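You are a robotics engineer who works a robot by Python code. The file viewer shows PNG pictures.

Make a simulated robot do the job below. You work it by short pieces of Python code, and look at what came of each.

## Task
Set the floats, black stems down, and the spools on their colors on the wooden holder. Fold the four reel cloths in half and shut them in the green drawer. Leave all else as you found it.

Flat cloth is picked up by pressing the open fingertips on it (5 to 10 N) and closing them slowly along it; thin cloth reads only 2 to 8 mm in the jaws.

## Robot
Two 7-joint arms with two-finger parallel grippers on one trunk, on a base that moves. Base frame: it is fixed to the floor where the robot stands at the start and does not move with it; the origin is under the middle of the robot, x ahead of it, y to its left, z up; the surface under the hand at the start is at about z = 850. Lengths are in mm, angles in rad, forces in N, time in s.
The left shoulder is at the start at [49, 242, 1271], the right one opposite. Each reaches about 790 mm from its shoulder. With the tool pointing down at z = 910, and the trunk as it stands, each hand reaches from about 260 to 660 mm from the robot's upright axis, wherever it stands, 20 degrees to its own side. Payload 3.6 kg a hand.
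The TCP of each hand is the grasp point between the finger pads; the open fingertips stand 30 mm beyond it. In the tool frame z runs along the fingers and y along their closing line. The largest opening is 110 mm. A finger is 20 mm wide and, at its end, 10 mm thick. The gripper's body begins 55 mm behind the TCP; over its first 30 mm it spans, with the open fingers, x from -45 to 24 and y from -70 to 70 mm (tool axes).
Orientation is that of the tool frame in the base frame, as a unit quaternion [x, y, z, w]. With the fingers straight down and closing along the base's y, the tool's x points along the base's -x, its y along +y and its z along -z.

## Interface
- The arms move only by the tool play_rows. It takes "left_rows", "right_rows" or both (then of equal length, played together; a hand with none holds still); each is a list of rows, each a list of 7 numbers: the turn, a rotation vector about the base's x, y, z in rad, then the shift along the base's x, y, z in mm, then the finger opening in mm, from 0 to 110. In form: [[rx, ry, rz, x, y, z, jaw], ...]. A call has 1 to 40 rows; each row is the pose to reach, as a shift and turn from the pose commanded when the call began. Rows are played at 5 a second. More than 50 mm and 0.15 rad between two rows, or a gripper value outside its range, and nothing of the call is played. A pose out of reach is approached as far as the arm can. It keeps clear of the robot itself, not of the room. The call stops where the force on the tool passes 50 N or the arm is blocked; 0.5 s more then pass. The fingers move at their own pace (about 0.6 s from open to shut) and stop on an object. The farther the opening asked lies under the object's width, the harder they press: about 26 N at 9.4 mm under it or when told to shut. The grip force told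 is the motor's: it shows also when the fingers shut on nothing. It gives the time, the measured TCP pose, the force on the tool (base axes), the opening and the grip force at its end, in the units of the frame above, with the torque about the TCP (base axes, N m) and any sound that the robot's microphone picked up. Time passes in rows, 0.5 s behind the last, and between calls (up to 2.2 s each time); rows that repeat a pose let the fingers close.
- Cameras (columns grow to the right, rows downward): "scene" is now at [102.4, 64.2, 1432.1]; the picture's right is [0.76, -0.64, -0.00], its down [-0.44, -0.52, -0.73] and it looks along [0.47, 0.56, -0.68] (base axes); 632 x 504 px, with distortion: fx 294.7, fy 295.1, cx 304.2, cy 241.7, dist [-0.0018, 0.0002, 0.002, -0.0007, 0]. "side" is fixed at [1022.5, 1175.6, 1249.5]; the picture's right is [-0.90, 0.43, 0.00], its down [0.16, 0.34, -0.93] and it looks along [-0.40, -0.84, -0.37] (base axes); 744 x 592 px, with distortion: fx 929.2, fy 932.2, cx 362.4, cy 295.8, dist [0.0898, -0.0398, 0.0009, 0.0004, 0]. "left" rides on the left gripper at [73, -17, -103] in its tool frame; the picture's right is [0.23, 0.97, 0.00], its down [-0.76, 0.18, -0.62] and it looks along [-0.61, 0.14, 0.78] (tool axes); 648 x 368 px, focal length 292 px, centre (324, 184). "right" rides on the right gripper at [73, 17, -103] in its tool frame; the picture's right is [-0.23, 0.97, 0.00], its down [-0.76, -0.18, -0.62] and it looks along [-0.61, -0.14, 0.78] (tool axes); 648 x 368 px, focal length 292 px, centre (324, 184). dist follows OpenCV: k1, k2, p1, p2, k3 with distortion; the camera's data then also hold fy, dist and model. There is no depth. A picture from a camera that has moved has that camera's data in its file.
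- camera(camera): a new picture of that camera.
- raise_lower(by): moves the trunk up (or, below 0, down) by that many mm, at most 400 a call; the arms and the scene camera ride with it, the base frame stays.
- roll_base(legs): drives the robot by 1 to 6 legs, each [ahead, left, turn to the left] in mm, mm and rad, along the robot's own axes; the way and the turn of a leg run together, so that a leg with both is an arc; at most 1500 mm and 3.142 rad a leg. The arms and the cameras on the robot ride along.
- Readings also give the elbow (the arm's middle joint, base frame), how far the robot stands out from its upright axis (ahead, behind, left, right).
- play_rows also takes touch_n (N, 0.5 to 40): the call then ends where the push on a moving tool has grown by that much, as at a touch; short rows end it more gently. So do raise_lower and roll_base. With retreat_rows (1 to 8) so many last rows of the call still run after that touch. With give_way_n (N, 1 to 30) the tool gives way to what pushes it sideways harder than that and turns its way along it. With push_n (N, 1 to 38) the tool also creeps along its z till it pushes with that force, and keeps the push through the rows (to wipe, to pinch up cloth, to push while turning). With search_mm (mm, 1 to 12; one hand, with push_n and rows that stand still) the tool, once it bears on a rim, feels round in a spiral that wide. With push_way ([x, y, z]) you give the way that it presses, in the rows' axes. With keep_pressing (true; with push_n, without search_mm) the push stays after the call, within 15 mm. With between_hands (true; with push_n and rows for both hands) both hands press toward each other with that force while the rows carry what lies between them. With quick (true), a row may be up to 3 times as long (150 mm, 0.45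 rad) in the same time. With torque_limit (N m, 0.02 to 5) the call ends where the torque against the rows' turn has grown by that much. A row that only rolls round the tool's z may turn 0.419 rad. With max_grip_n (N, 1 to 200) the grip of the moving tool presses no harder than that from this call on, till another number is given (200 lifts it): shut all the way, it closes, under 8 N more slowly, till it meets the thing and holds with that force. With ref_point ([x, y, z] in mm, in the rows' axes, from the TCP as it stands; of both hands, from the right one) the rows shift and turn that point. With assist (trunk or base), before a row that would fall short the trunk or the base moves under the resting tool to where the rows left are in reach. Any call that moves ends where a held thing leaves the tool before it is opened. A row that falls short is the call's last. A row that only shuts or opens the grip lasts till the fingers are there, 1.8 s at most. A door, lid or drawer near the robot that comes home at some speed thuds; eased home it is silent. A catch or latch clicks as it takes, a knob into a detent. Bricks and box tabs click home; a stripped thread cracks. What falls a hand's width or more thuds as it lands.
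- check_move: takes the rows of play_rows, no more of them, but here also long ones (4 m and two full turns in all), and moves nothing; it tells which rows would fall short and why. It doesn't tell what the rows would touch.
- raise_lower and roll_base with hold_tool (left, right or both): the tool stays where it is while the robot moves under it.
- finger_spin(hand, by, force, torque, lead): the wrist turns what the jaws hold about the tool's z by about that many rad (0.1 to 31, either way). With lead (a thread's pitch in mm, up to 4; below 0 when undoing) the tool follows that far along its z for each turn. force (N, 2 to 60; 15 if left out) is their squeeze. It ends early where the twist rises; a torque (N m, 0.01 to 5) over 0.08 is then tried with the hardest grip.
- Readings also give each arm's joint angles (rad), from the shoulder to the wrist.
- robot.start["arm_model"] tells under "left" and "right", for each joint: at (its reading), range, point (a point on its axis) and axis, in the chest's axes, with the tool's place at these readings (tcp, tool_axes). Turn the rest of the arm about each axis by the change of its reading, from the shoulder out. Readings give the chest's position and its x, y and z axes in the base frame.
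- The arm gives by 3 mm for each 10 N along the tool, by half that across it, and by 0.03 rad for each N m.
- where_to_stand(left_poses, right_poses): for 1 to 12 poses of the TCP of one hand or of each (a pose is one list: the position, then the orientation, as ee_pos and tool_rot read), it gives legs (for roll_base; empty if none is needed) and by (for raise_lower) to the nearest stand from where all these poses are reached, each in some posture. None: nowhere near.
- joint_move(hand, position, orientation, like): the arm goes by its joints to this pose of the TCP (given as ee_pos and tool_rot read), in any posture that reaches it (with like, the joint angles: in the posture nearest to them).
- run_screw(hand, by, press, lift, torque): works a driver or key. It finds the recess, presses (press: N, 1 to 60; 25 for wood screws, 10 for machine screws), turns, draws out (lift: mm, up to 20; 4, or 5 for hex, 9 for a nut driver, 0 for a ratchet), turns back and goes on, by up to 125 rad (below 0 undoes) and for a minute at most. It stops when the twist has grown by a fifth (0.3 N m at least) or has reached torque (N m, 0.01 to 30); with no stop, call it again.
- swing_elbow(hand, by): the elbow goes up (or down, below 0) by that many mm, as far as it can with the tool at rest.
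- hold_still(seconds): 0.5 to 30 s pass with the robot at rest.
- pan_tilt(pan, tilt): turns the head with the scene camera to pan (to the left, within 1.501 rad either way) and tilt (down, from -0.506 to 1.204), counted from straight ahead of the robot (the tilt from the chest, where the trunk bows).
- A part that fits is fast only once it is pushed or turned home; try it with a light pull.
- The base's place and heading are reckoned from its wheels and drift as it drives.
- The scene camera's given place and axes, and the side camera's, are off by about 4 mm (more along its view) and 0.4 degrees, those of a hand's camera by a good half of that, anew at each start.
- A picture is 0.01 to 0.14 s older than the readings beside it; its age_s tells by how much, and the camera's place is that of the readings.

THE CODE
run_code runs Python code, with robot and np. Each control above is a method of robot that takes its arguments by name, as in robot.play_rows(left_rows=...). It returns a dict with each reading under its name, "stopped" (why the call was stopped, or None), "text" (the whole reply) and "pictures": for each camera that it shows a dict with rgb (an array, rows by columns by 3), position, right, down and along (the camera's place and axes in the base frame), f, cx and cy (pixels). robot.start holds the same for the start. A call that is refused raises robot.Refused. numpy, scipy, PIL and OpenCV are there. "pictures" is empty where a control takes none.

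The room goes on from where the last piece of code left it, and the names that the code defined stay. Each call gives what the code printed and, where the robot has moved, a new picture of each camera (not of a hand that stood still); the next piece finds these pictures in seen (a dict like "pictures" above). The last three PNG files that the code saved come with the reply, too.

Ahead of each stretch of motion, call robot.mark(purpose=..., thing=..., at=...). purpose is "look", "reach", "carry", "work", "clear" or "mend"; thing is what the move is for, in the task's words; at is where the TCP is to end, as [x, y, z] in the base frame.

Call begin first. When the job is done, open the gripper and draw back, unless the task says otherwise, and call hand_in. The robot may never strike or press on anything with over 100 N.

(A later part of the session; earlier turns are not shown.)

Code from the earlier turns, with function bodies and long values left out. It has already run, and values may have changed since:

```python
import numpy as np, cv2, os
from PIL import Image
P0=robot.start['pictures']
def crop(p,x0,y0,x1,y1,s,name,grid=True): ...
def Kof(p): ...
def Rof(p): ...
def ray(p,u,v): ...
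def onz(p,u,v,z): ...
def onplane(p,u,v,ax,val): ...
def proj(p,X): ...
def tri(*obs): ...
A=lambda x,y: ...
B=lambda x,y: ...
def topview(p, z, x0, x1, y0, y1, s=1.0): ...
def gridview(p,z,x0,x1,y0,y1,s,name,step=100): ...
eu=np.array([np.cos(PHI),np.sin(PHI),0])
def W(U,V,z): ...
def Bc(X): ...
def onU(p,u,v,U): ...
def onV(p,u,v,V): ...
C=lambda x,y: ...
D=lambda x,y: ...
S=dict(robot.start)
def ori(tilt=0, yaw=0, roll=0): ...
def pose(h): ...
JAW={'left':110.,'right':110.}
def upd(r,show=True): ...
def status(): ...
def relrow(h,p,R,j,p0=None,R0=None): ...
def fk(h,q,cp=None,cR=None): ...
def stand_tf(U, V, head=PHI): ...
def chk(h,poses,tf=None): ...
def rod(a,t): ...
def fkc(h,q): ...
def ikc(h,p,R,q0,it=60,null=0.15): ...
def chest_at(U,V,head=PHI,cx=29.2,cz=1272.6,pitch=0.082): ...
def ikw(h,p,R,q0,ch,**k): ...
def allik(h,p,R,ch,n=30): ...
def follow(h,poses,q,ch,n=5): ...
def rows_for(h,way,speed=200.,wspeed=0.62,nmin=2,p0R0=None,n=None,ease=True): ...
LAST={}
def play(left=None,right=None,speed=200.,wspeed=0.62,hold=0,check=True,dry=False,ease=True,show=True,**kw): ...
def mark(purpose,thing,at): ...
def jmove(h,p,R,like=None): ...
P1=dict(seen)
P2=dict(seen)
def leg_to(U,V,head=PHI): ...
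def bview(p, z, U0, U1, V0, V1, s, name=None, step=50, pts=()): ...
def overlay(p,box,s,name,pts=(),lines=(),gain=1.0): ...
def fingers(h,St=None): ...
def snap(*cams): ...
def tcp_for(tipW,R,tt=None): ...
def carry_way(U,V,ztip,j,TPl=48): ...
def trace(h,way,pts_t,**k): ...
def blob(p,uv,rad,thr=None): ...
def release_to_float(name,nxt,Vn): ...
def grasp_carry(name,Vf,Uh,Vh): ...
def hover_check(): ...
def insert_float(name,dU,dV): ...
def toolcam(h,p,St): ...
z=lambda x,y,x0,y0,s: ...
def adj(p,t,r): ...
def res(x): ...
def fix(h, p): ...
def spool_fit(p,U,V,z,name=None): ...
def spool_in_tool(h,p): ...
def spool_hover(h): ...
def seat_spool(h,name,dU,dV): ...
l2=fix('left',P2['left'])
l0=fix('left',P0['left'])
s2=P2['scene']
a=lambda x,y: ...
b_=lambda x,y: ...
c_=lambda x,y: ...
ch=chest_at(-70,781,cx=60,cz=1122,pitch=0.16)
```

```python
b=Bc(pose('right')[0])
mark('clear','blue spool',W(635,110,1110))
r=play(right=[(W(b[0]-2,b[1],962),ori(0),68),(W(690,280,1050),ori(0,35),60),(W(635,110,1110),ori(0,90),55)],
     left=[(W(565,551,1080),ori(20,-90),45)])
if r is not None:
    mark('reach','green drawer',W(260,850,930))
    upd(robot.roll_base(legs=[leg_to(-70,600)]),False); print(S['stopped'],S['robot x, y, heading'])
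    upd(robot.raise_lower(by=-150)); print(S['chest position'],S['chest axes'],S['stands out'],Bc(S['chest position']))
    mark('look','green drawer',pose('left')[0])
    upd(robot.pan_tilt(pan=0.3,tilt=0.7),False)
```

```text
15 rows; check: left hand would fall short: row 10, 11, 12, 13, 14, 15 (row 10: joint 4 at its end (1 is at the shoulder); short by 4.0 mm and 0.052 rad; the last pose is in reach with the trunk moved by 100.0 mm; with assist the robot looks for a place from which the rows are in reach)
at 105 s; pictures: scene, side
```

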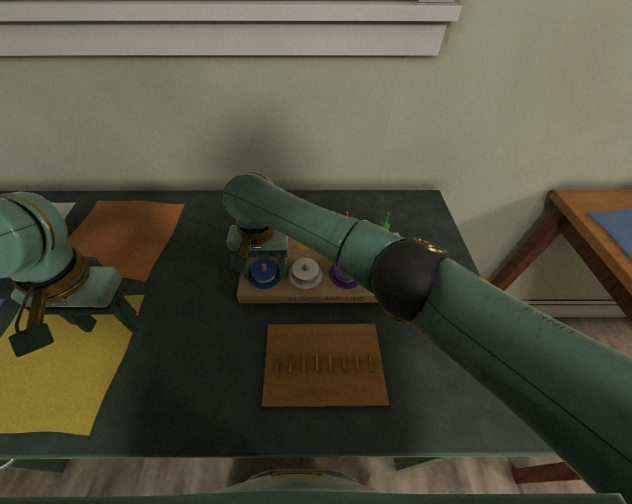

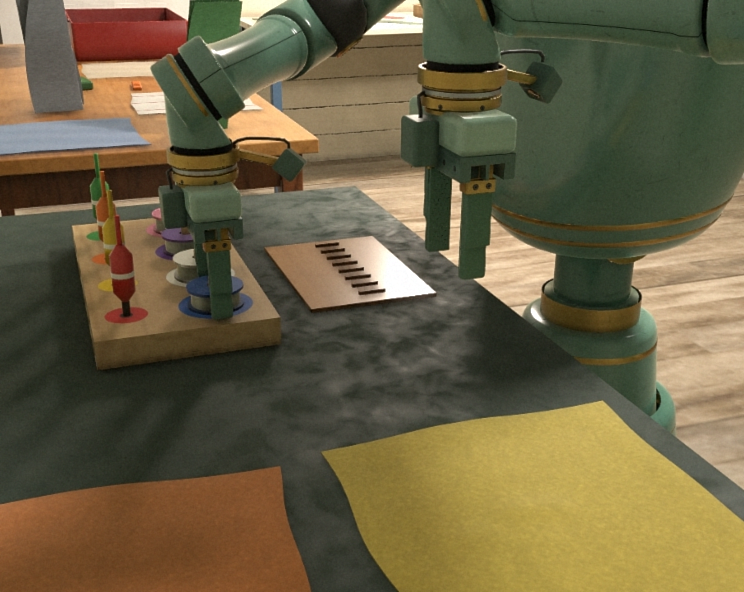

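```python
b=Bc(pose('right')[0])
mark('clear','blue spool',W(650,130,1090))
r=play(right=[(W(b[0]-2,b[1],962),ori(0),68),(W(700,280,1040),ori(0,35),60),(W(650,130,1090),ori(0,90),55)],
     left=[(W(580,551,965),ori(20,-90),45)])
if r is not None:
    mark('reach','green drawer',W(275,850,965))
    upd(robot.roll_base(legs=[leg_to(-70,600)])); print(S['stopped'],S['robot x, y, heading'])
    mark('look','green drawer',pose('left')[0])
    upd(robot.pan_tilt(pan=0.15,tilt=0.8),False)
```

```text
t 108.5 stopped None
  left UVz [580.34 550.84 965.  ] F [-0.2  0.3  0.3] gap 45.6 grip 0.1 elb [ 398.98  814.62 1163.  ] q [0.84, 1.13, -1.22, 2.44, 1.26, -1.74, 0.23]
  right UVz [ 650.    130.54 1090.1 ] F [-0.4 -0.3  0.2] gap 54.9 grip 0.0 elb [ 533.53 -121.16 1197.  ] q [1.31, 0.7, -1.12, 2.02, 2.34, -2.4, 0.58]
t 112.1 stopped None
  left UVz [274.9  844.08 965.  ] F [-0.2  0.2  0.2] gap 45.6 grip 0.2 elb [  94.84 1108.91 1162.9 ] q [0.84, 1.13, -1.22, 2.44, 1.26, -1.74, 0.23]
  right UVz [ 341.62  423.06 1090.2 ] F [-0.8 -0.2 -0.1] gap 54.9 grip 0.0 elb [ 223.2   172.65 1196.8 ] q [1.31, 0.71, -1.12, 2.02, 2.34, -2.4, 0.58]
None [-3.0, 601.6, -0.109]
at 113 s; pictures: scene, right, left, side
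```

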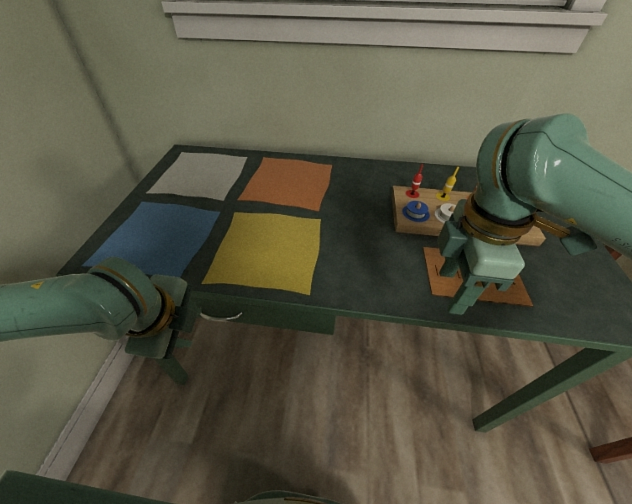

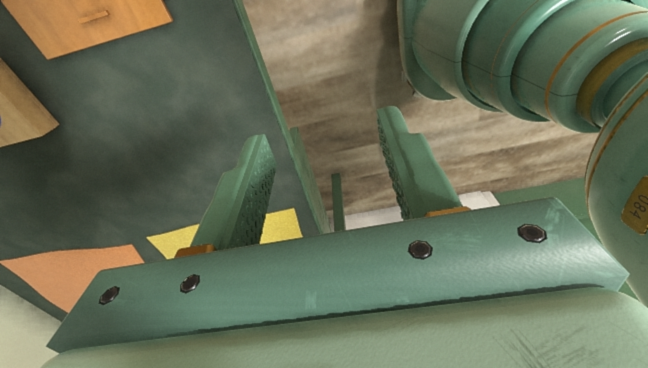

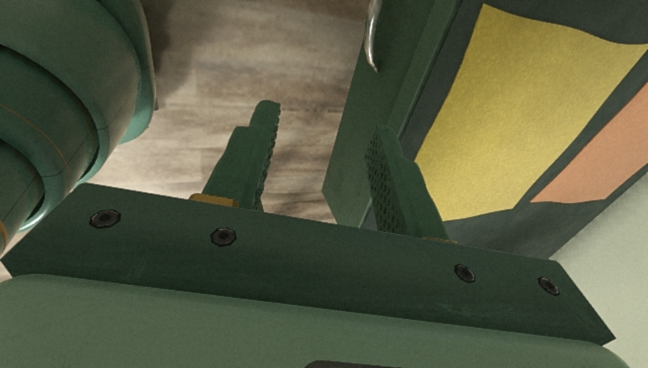

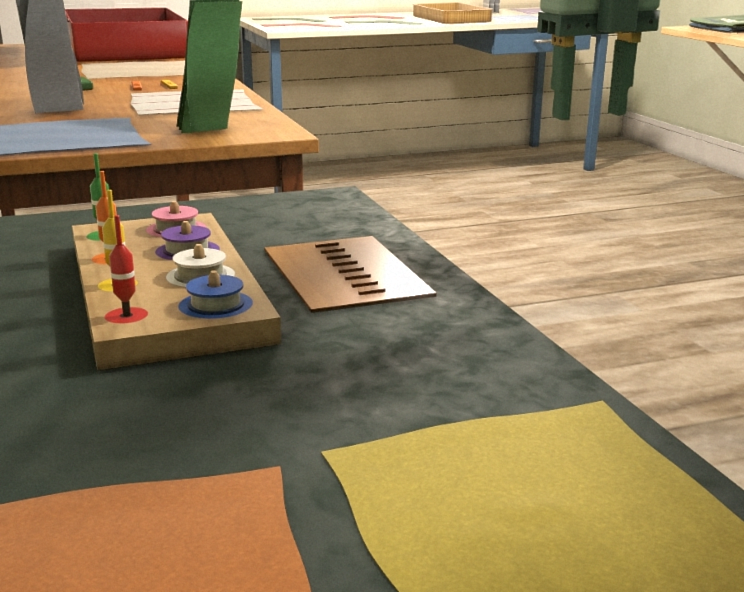

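```python
Pd=dict(seen); Sd=dict(S)
overlay(Pd['scene'],(170,270,350,350),6,'a.png',gain=1.8)
overlay(Pd['left'],(290,0,520,240),4,'b.png',gain=1.8)
bview(Pd['scene'],852,380,1100,560,1320,1.2,'c.png')
```

```text
at 113 s; pictures: a.png, b.png, c.png
```

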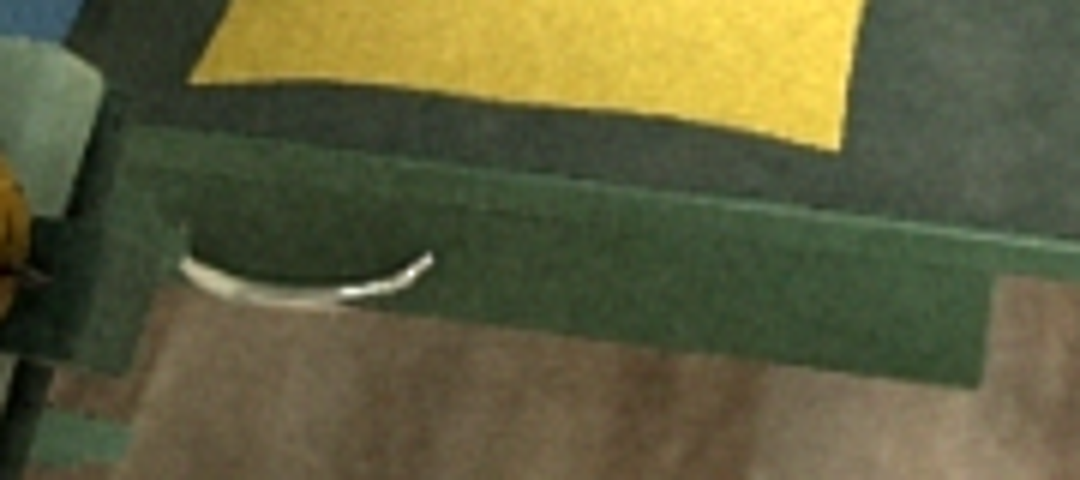

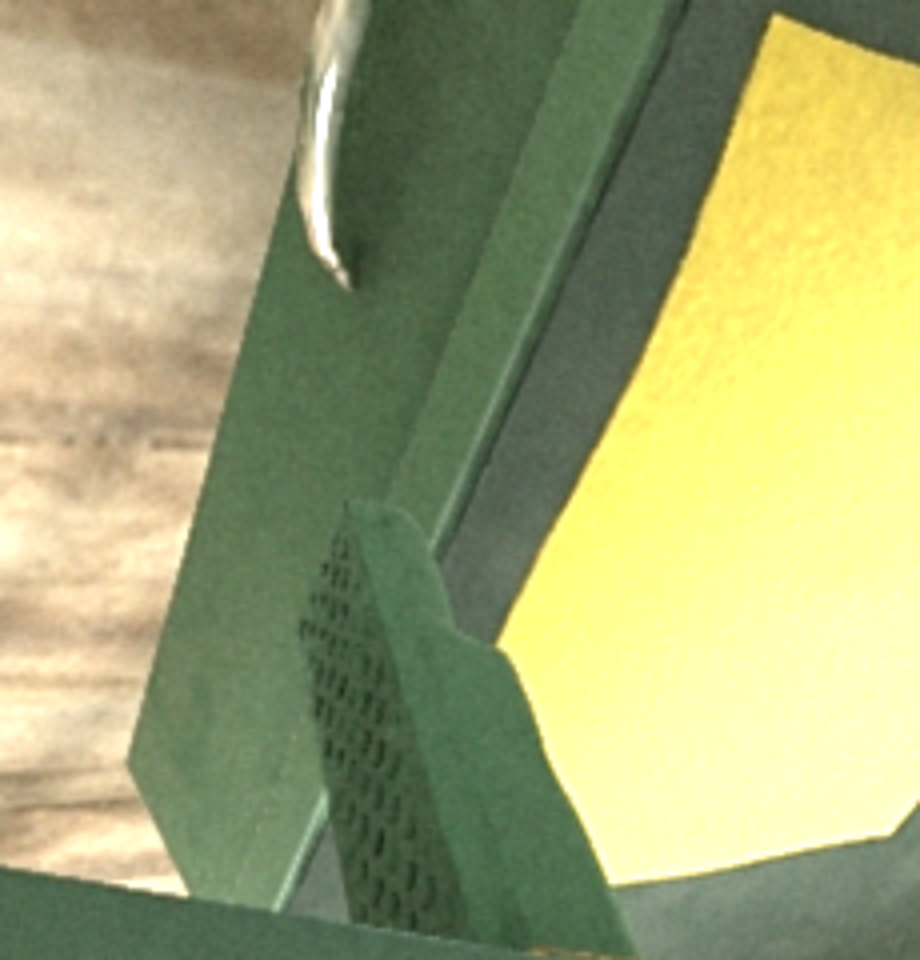

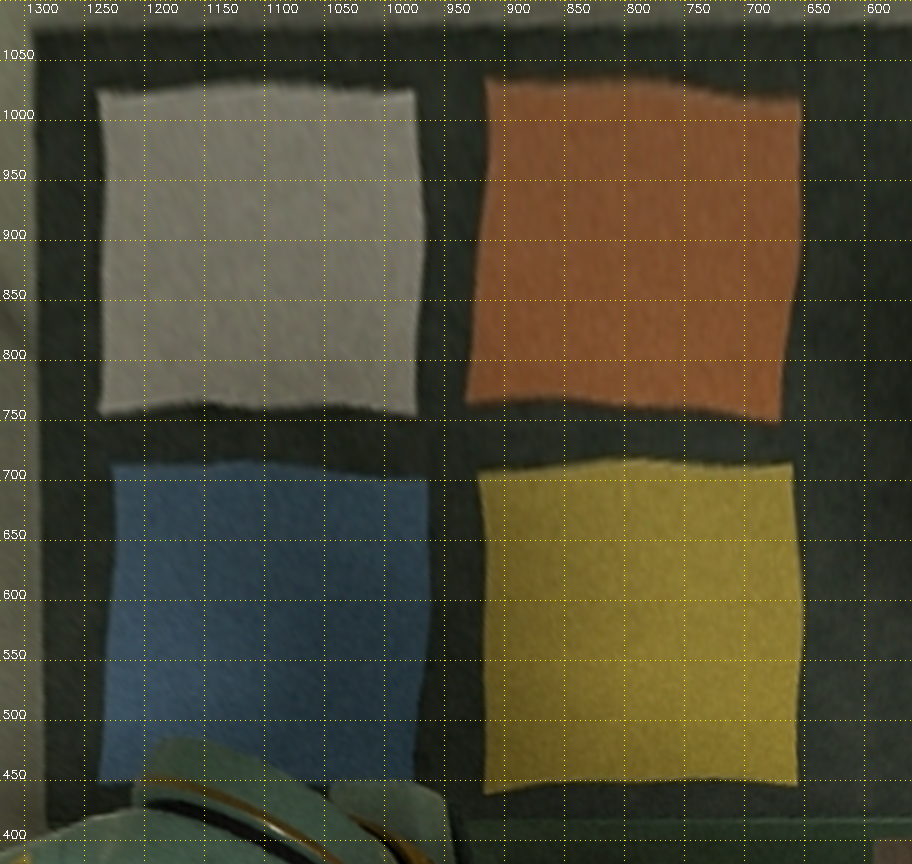

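```python
ld=fix('left',Pd['left']); s3=Pd['scene']; rd=fix('right',Pd['right'])
a3=lambda x,y:(s3,)+z(x,y,170,270,6); b3=lambda x,y:(ld,)+z(x,y,290,0,4)
print('cloth corner',*[Bc(tri(a3(188,83),b3(774,13))[0])],tri(a3(188,83),b3(774,13))[1])
for n,o in dict(hR=(a3(432,254),b3(349,288)),hR2=(b3(349,288),a(712,518)),corner=(a3(979,387),b3(128,763)),corner2=(b3(128,763),c_(108,327)),corner3=(b3(128,763),c_(108,327),a(110,262))).items():
    X,e=tri(*o); print(n,Bc(X),e)
print('edge left cam',Bc(onz(*b3(680,10),849)),Bc(onz(*b3(440,550),849)),Bc(onz(*b3(280,905),849)))
for U in(410,416):
    print(U,'hR',Bc(onU(*b3(349,288),U)),Bc(onU(*a3(432,254),U)),'hL',Bc(onU(*a3(186,228),U)),'corner',Bc(onU(*b3(128,763),U)),'topgap',Bc(onU(*b3(480,260),U)))
for zz in(765,775): print('apex',Bc(onz(*a3(283,296),zz)),Bc(onz(*b3(333,50),zz)),Bc(onz(*b3(322,120),zz)), Bc(onz(*a(850,490),zz)))
```

```text
cloth corner [431.41 911.32 856.32] [3.6, 3.6]
hR [419.47 823.27 768.59] [4.3, 4.3]
hR2 [419.52 820.61 759.65] [0.6, 0.6]
corner [427.53 589.78 707.21] [2.9, 2.9]
corner2 [428.18 583.08 698.41] [0.9, 0.9]
corner3 [426.29 584.21 700.  ] [1.8, 1.7, 2.2]
edge left cam [411.78 906.32 849.  ] [411.86 788.56 849.  ] [411.09 657.4  849.  ]
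410 hR [410.   825.44 775.16] [410.   816.1  794.55] hL [410.   922.37 788.4 ] corner [410.   613.93 732.02] topgap [410.   850.51 823.46]
416 hR [416.   822.57 766.05] [416.   819.65 783.72] hL [416.   927.74 777.46] corner [416.   604.15 721.5 ] topgap [416.   848.47 815.93]
apex [398.05 881.21 765.  ] [390.11 877.82 765.  ] [392.74 862.43 765.  ] [388.97 848.6  765.  ]
apex [392.94 877.1  775.  ] [384.44 879.05 775.  ] [386.98 864.19 775.  ] [384.74 834.37 775.  ]
at 113 s; pictures: none, as the robot has not moved
```

```python
Rh=ori(45,-90); zh=Rh.apply([0,0,1]); bar=W(394,876,760)
mark('reach','green drawer handle',bar-18*zh)
play(left=[(bar-120*zh+[0,0,15],ori(40,-90),30),(bar-58*zh,Rh,27)],speed=160)
Ph=snap('left','scene'); lh=fix('left',Ph['left'])
overlay(lh,(200,0,460,220),4,'a.png',gain=1.8,lines=fingers('left'),pts=[bar])
overlay(Ph['scene'],(130,250,310,370),6,'b.png',gain=1.8,lines=fingers('left'),pts=[bar])
```

```text
t 115.0 stopped None
  left UVz [352.49 876.69 800.4 ] F [0.1 0.1 0.3] gap 27.7 grip 0.1 elb [  68.5  1075.02 1084.9 ] q [0.49, 0.94, -1.29, 1.83, 0.07, -0.99, 0.23]
  right UVz [ 341.96  422.69 1090.2 ] F [-0.7  0.  -0.1] gap 54.9 grip 0.1 elb [ 223.2   172.65 1196.8 ] q [1.31, 0.71, -1.12, 2.02, 2.34, -2.4, 0.58]
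at 115 s; pictures: scene, left, side, a.png, b.png
```

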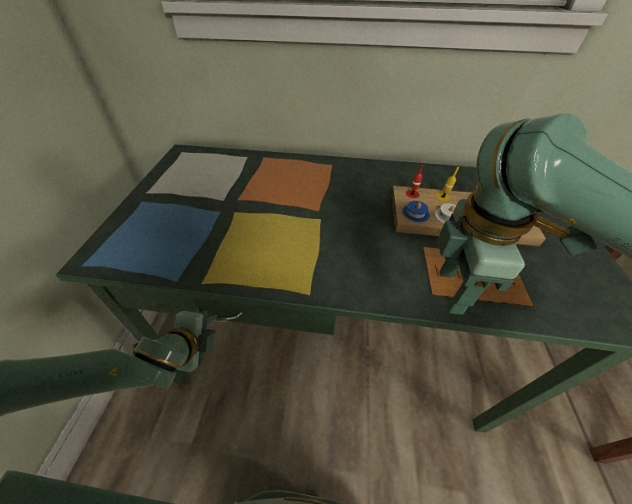

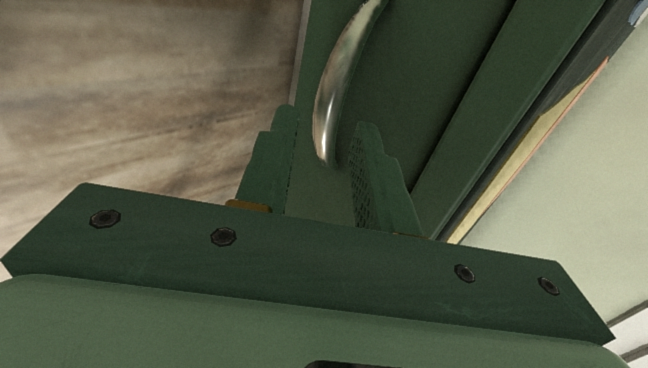

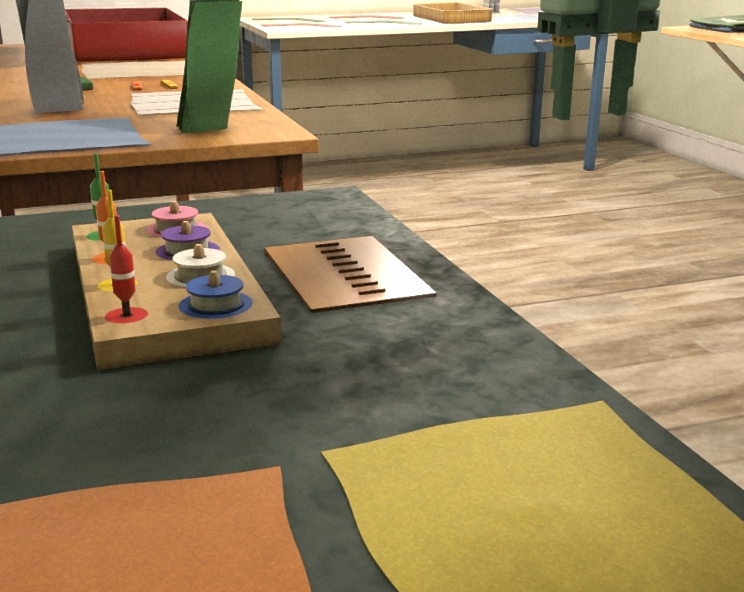

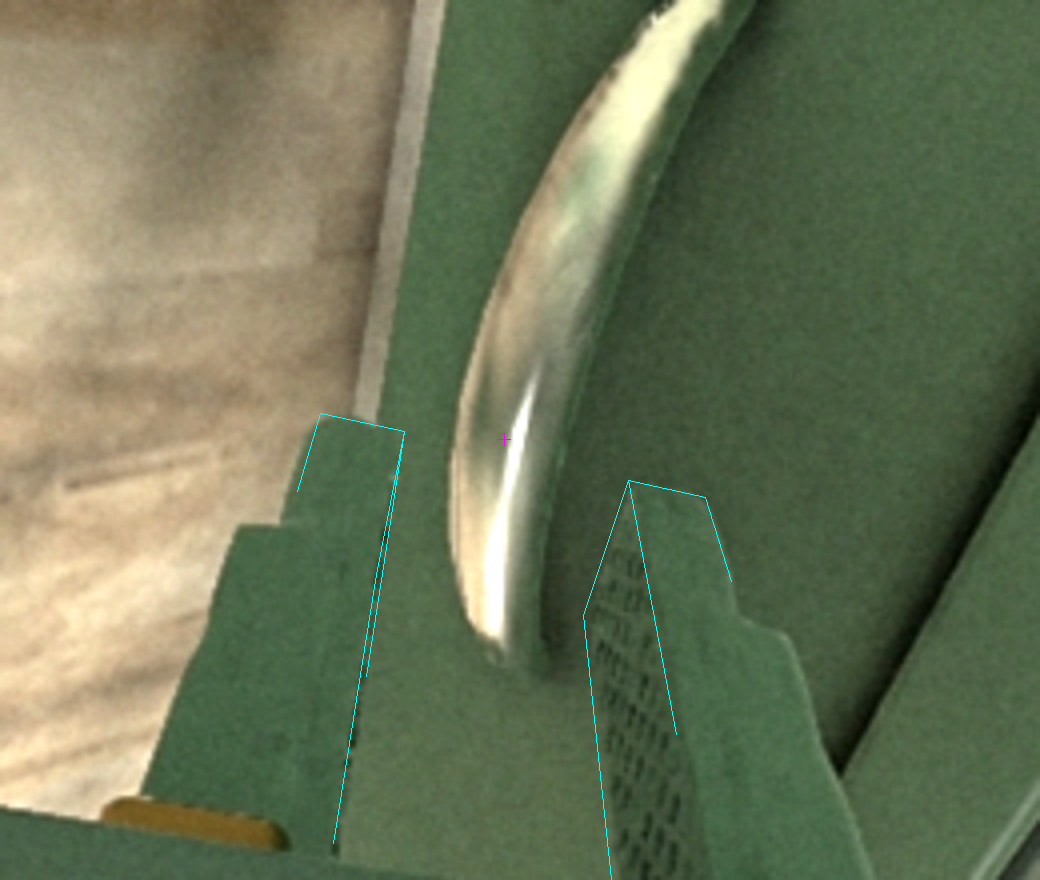

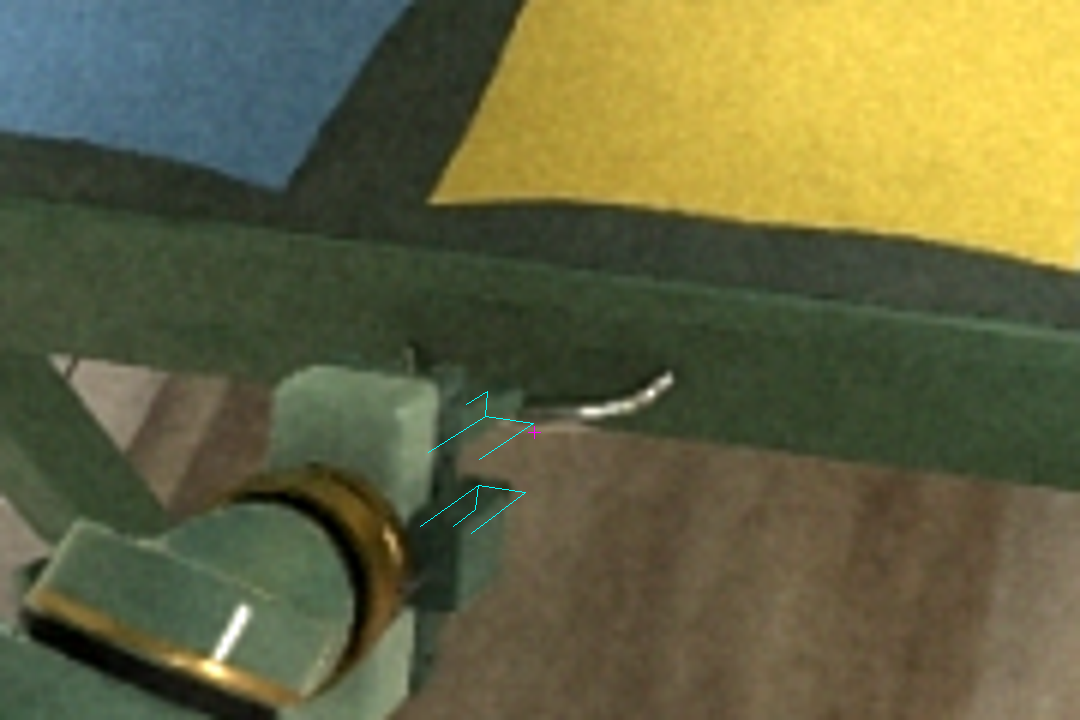

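```python
yf=Rh.apply([0,1,0]); print(Bc(yf))
g=bar+1.5*yf-16*zh
play(left=[(g,Rh,27)],speed=40,touch_n=4,ease=False)
Ph=snap('left'); lh=fix('left',Ph['left'])
overlay(lh,(200,0,460,220),4,'a.png',gain=1.8,lines=fingers('left'),pts=[bar])
```

```text
[0.71 0.   0.71]
t 117.6 stopped stopped in row 6 (left hand): the force on the tool changed by as much as was asked; the commanded pose now lies on the row's line, as far along as the tool got
  left UVz [383.82 875.43 773.6 ] F [-1.3  0.2  1.2] gap 27.7 grip 0.1 elb [  88.71 1054.21 1070.2 ] q [0.55, 0.85, -1.33, 1.64, 0.04, -0.89, 0.21]
  right UVz [ 341.86  422.68 1090.1 ] F [-0.6 -0.1 -0.2] gap 54.9 grip 0.0 elb [ 223.2   172.65 1196.8 ] q [1.31, 0.71, -1.12, 2.02, 2.34, -2.4, 0.58]
at 118 s; pictures: scene, left, side, a.png
```

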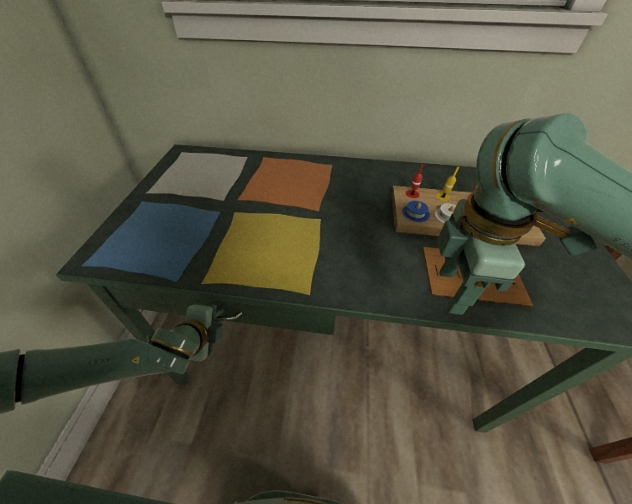

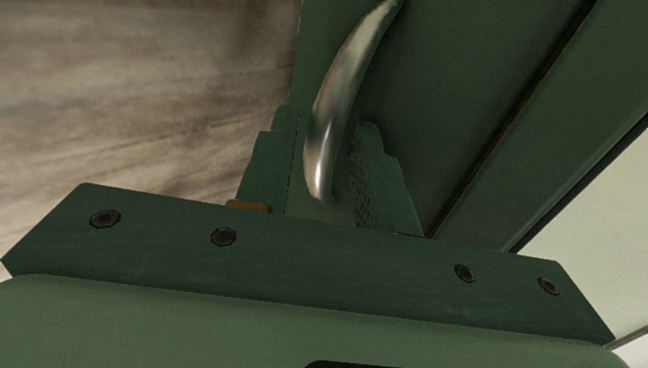

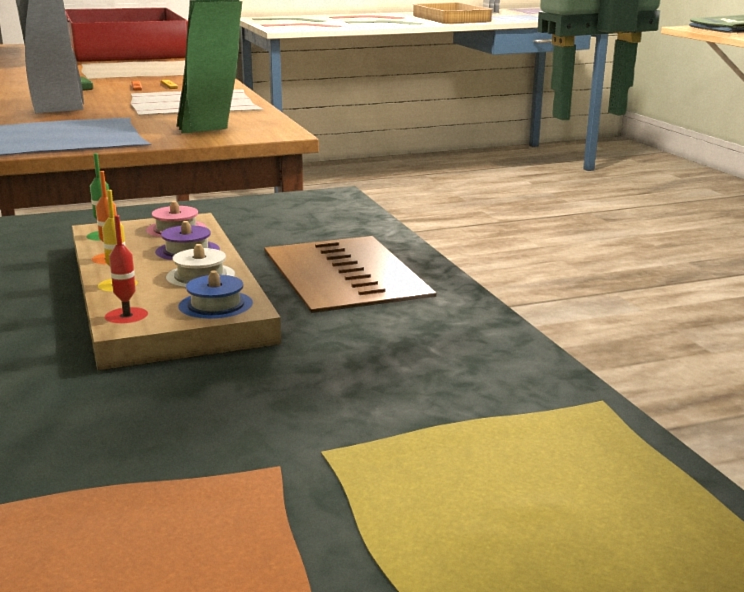

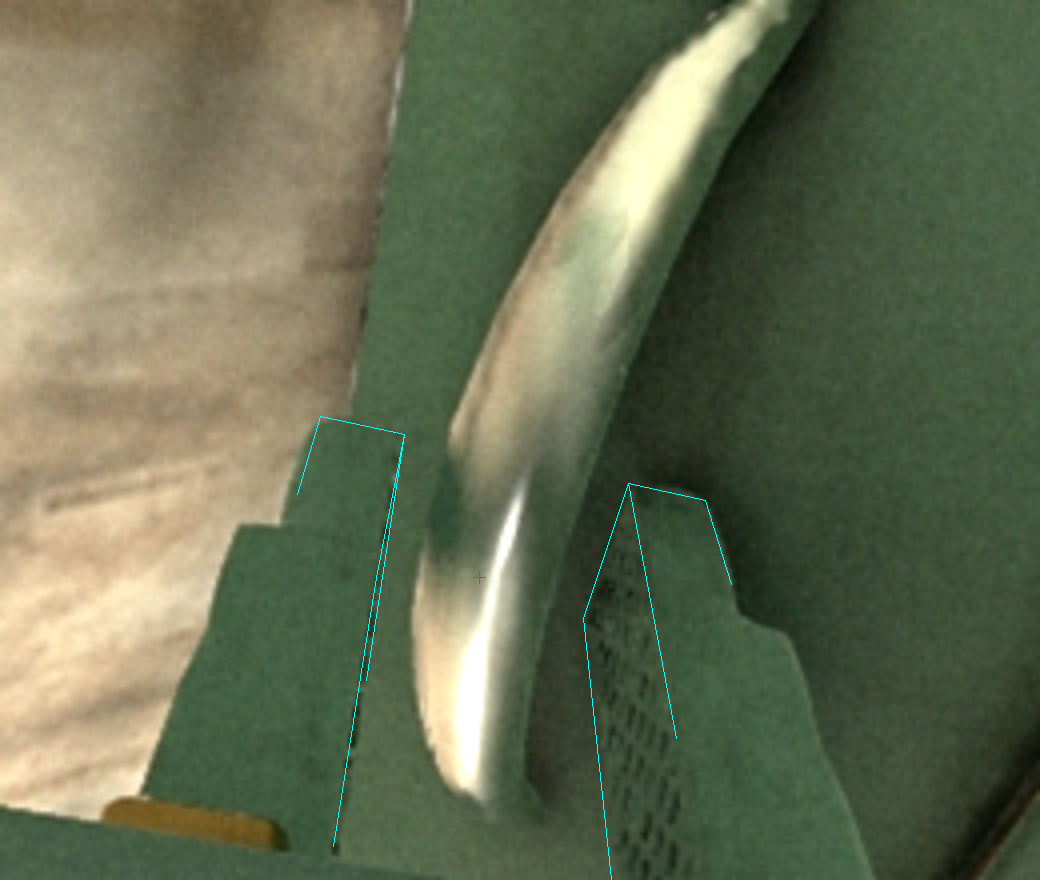

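```python
mark('work','green drawer',pose('left')[0]-260*eu)
upd(robot.play_rows(left_rows=[[0,0,0,0,0,0,0]])); JAW['left']=0
p,R=pose('left'); H0=p.copy()
if S['left_finger_gap']>4:
    r=play(left=[(p-260*eu,R,0)],speed=70,touch_n=28,give_way_n=6,ease=False)
    print(Bc(pose('left')[0]-H0)); print([l for l in LAST.get('text','').split('\n') if 'sound' in l or 'heard' in l])
```

```text
t 118.7 stopped None
  left UVz [383.5  875.59 773.1 ] F [-1.3 -0.5  0.1] gap 11.8 grip 25.8 elb [  87.72 1054.   1070.1 ] q [0.55, 0.85, -1.32, 1.64, 0.05, -0.89, 0.21]
  right UVz [ 342.33  423.04 1089.8 ] F [-0.7 -0.1 -0.2] gap 54.9 grip 0.1 elb [ 223.2   172.65 1196.8 ] q [1.31, 0.71, -1.12, 2.02, 2.34, -2.4, 0.58]
t 129.6 stopped None
  left UVz [125.46 873.55 773.  ] F [ 2.2 -6.1 -2. ] gap 11.8 grip 25.9 elb [ -46.45 1094.62 1092.1 ] q [-0.1, 1.05, -1.31, 2.04, -0.53, -1.25, 0.7]
  right UVz [ 342.37  422.64 1089.7 ] F [-0.3  0.3  0. ] gap 54.9 grip 0.1 elb [ 223.2   172.65 1196.8 ] q [1.31, 0.71, -1.12, 2.02, 2.34, -2.4, 0.58]
[-258.04   -2.04   -0.1 ]
[]
at 130 s; pictures: scene, left, side
```

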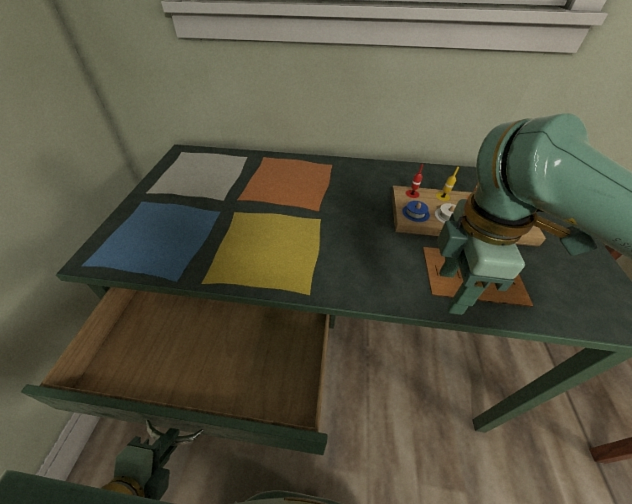

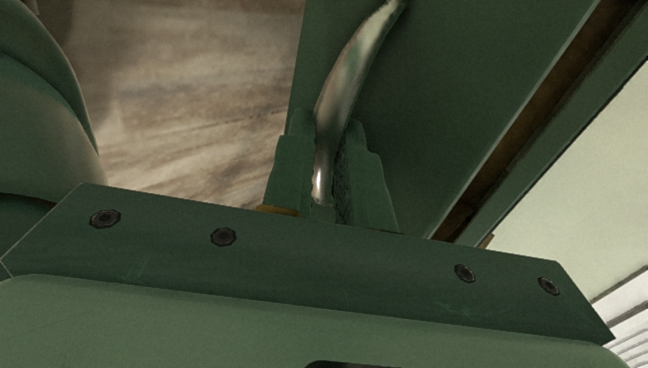

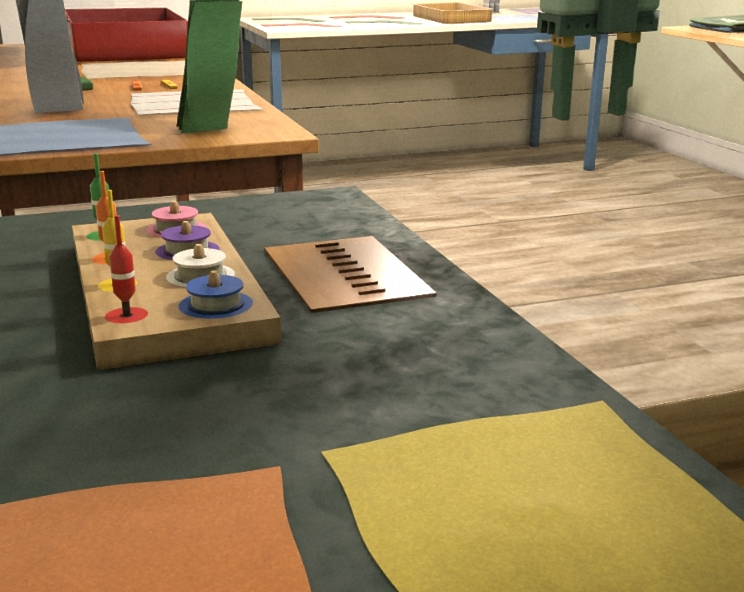

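```python
Po2=dict(seen); s4=Po2['scene']
overlay(s4,(10,270,350,470),3.4,'a.png',gain=2)
bview(s4,815,130,450,560,1220,1.7,'b.png',step=20)
im=bview(s4,712,130,520,560,1220,1.7,'c.png',step=20)
for n in('b.png','c.png'): Image.fromarray(np.clip(np.array(Image.open(n))*1.8,0,255).astype(np.uint8)).save(n)
```

```text
at 130 s; pictures: a.png, b.png, c.png
```

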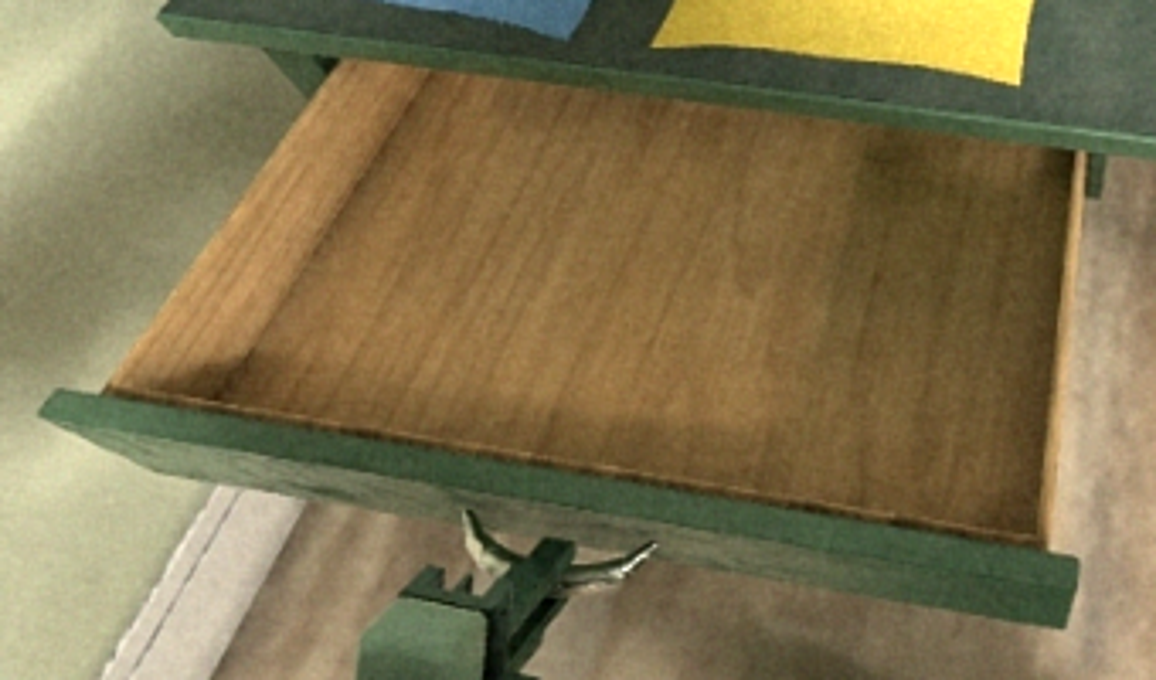

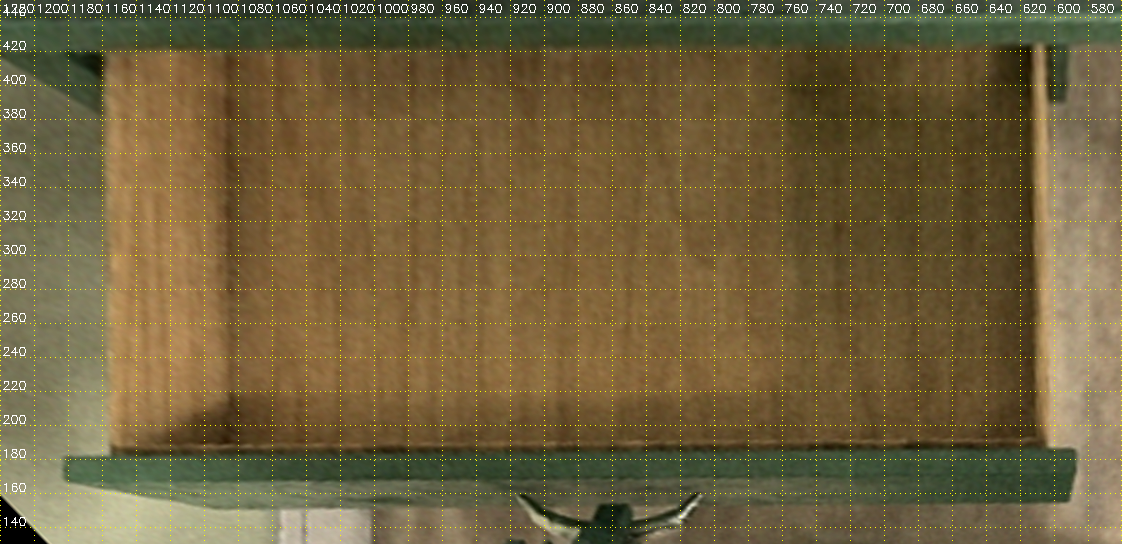

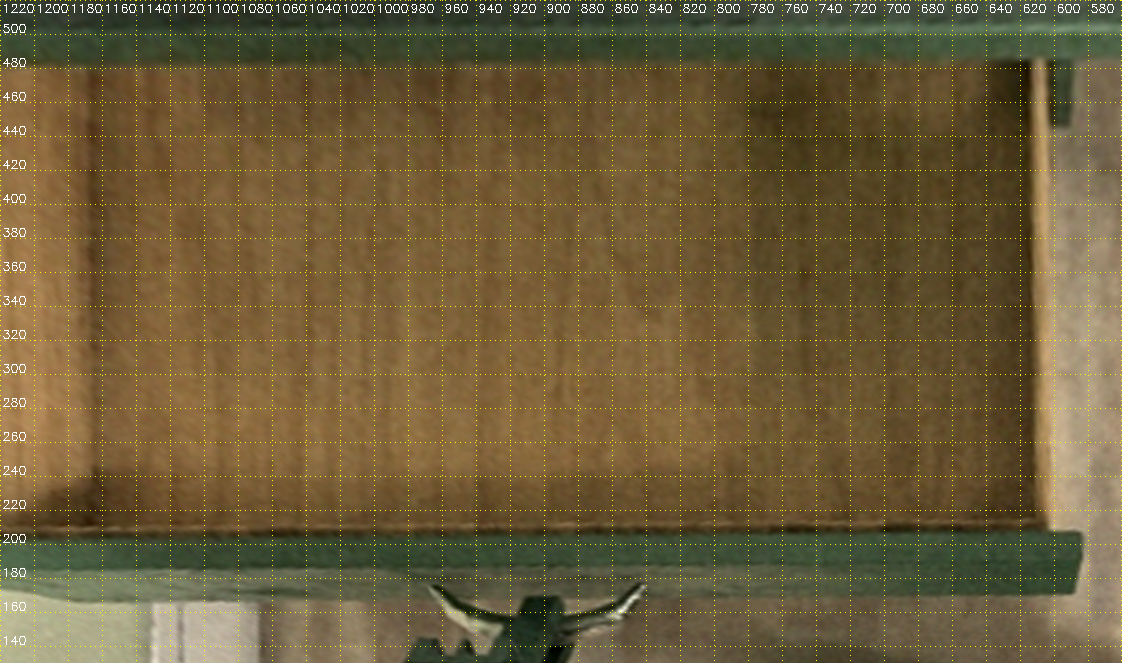

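```python
p,R=pose('left'); b=Bc(p)
mark('clear','green drawer handle',W(360,790,1050))
upd(robot.play_rows(left_rows=[[0,0,0,0,0,0,26]]),False); JAW['left']=26
r=play(left=[(p-32*R.apply([0,0,1]),R,26),(W(115,b[1],870),ori(30,-90),35),(W(230,845,950),ori(10,-90),50),(W(360,790,1050),ori(0,-90),50)])
if r is not None:
    mark('reach','yellow cloth',W(415,965,970))
    upd(robot.roll_base(legs=[leg_to(-20,778)]),False); print(S['stopped'],S['robot x, y, heading'],Bc(list(S['robot x, y, heading'][:2])+[0]))
    if not S['stopped']:
        upd(robot.raise_lower(by=-80)); print(S['chest axes'],S['stands out'],Bc(S['chest position']))
```

```text
12 rows; check: left hand would fall short: row 4, 5, 6, 7, 8, 9, 10, 11, 12 (row 4: joint 4 at its end (1 is at the shoulder); short by 15.0 mm and 0.052 rad; another posture of the arm reaches the last pose; with assist the robot looks for a place from which the rows are in reach)
at 131 s; pictures: scene, left, side
```

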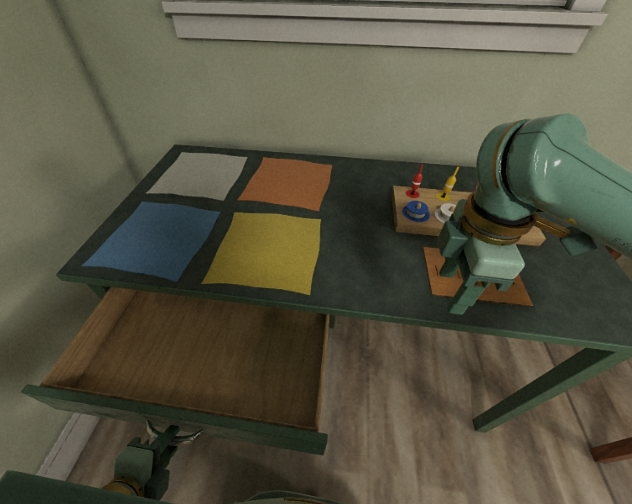

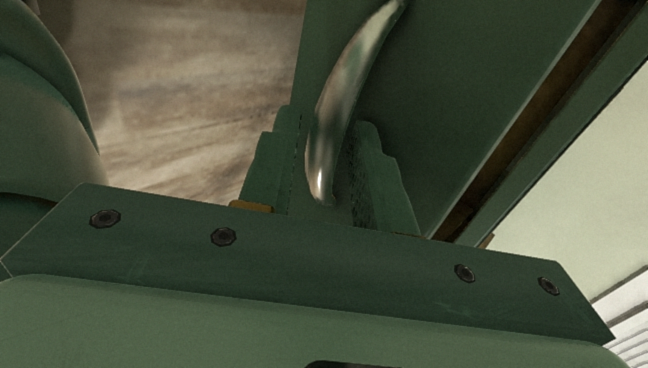

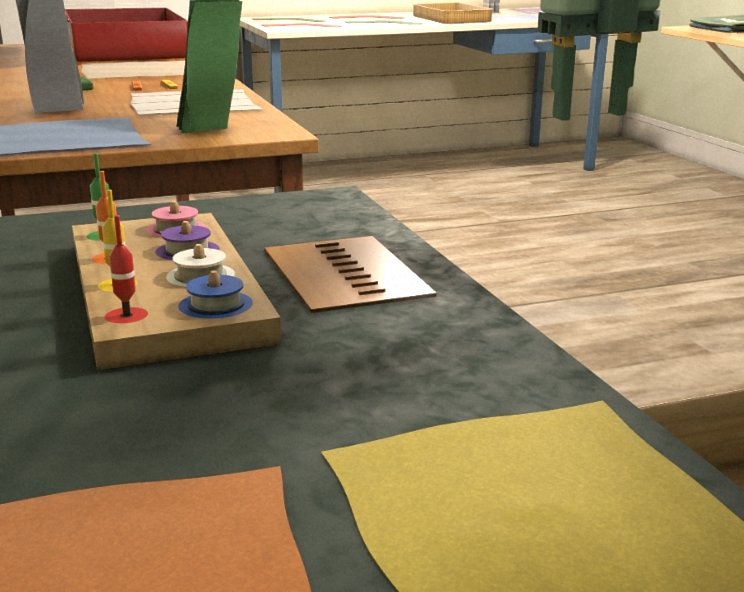

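```python
def chnow(): return np.array(S['chest position']),np.array(S['chest axes']).T
p,R=pose('left'); b=Bc(p)
for w in ([(p-30*R.apply([0,0,1]),R),(W(115,b[1],860),ori(52,-90)),(W(200,b[1],875),ori(45,-90)),(W(310,850,930),ori(10,-90)),(W(380,800,1030),ori(0,-90))],
          [(p-30*R.apply([0,0,1]),R),(W(115,b[1],858),ori(55,-90)),(W(215,b[1],870),ori(45,-90)),(W(320,850,915),ori(10,-90)),(W(390,790,1030),ori(0,-90))]):
    ms,qs=follow('left',w,S['left_joint angles'],chnow()); print([float(m) for m in ms],[round(float(q[3]),2) for q in qs])
    play(left=[(a_,r_,35) for a_,r_ in w],dry=True)
```

```text
[0.38, 0.2, 0.13, 0.35, 0.65] [2.13, 2.31, 2.38, 2.16, 1.86]
15 rows; check: every row is in reach
[0.38, 0.24, 0.17, 0.42, 0.7] [2.13, 2.27, 2.35, 2.1, 1.81]
16 rows; check: every row is in reach
at 131 s; pictures: scene, side
```

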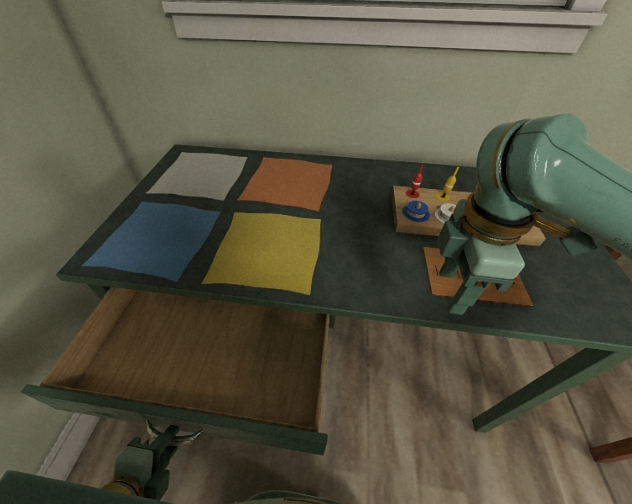

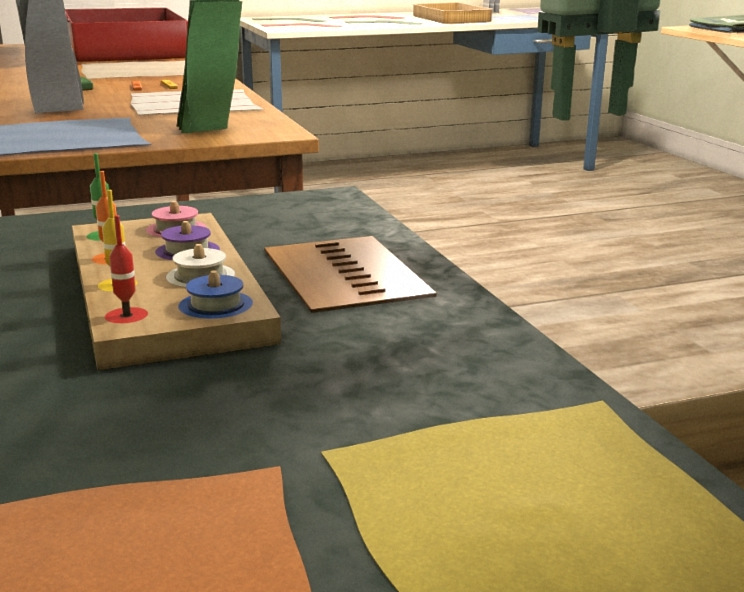

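```python
r=play(left=[(p-30*R.apply([0,0,1]),R,26),(W(112,b[1],868),ori(52,-90),28),(W(200,b[1],882),ori(45,-90),32),(W(315,850,930),ori(12,-90),45),(W(380,790,1040),ori(0,-90),50)])
if r is not None:
    mark('reach','yellow cloth',W(430,968,960))
    upd(robot.roll_base(legs=[leg_to(-20,778)]),False); print(S['stopped'],S['robot x, y, heading'],Bc(list(S['robot x, y, heading'][:2])+[0]))
    if not S['stopped']:
        upd(robot.raise_lower(by=-80)); print(S['chest axes'],S['stands out'],Bc(S['chest position']))
```

```text
t 134.6 stopped None
  left UVz [ 377.92  792.18 1039.8 ] F [-0.1 -0.4  0.2] gap 49.8 grip 0.1 elb [ 212.73 1024.34 1173.2 ] q [1.21, 0.72, -1.13, 1.88, 2.1, -2.25, 0.29]
  right UVz [ 342.25  422.83 1089.8 ] F [-0.7 -0.2 -0.3] gap 54.9 grip 0.0 elb [ 223.2   172.65 1196.8 ] q [1.31, 0.71, -1.12, 2.02, 2.34, -2.4, 0.58]
None [60.1, 776.0, -0.112] [-25.45 777.91   0.  ]
t 138.0 stopped None
  left UVz [426.41 970.78 961.1 ] F [ 0.  -0.3  0. ] gap 49.8 grip 0.0 elb [ 284.61 1222.53 1149.9 ] q [1.54, 0.81, -1.48, 1.98, 2.06, -1.94, 0.21]
  right UVz [ 390.49  601.81 1010.9 ] F [-0.9  0.1  0. ] gap 54.9 grip 0.1 elb [ 288.44  330.66 1196.1 ] q [1.74, 0.8, -1.56, 2.11, 2.23, -1.93, 0.37]
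[[0.9837, -0.1089, -0.143], [0.11, 0.9939, 0.0001], [0.1422, -0.0158, 0.9897]] [500.0, 300.0, 510.0, 510.0] [  30.6   775.95 1191.4 ]
at 138 s; pictures: scene, right, left, side
```

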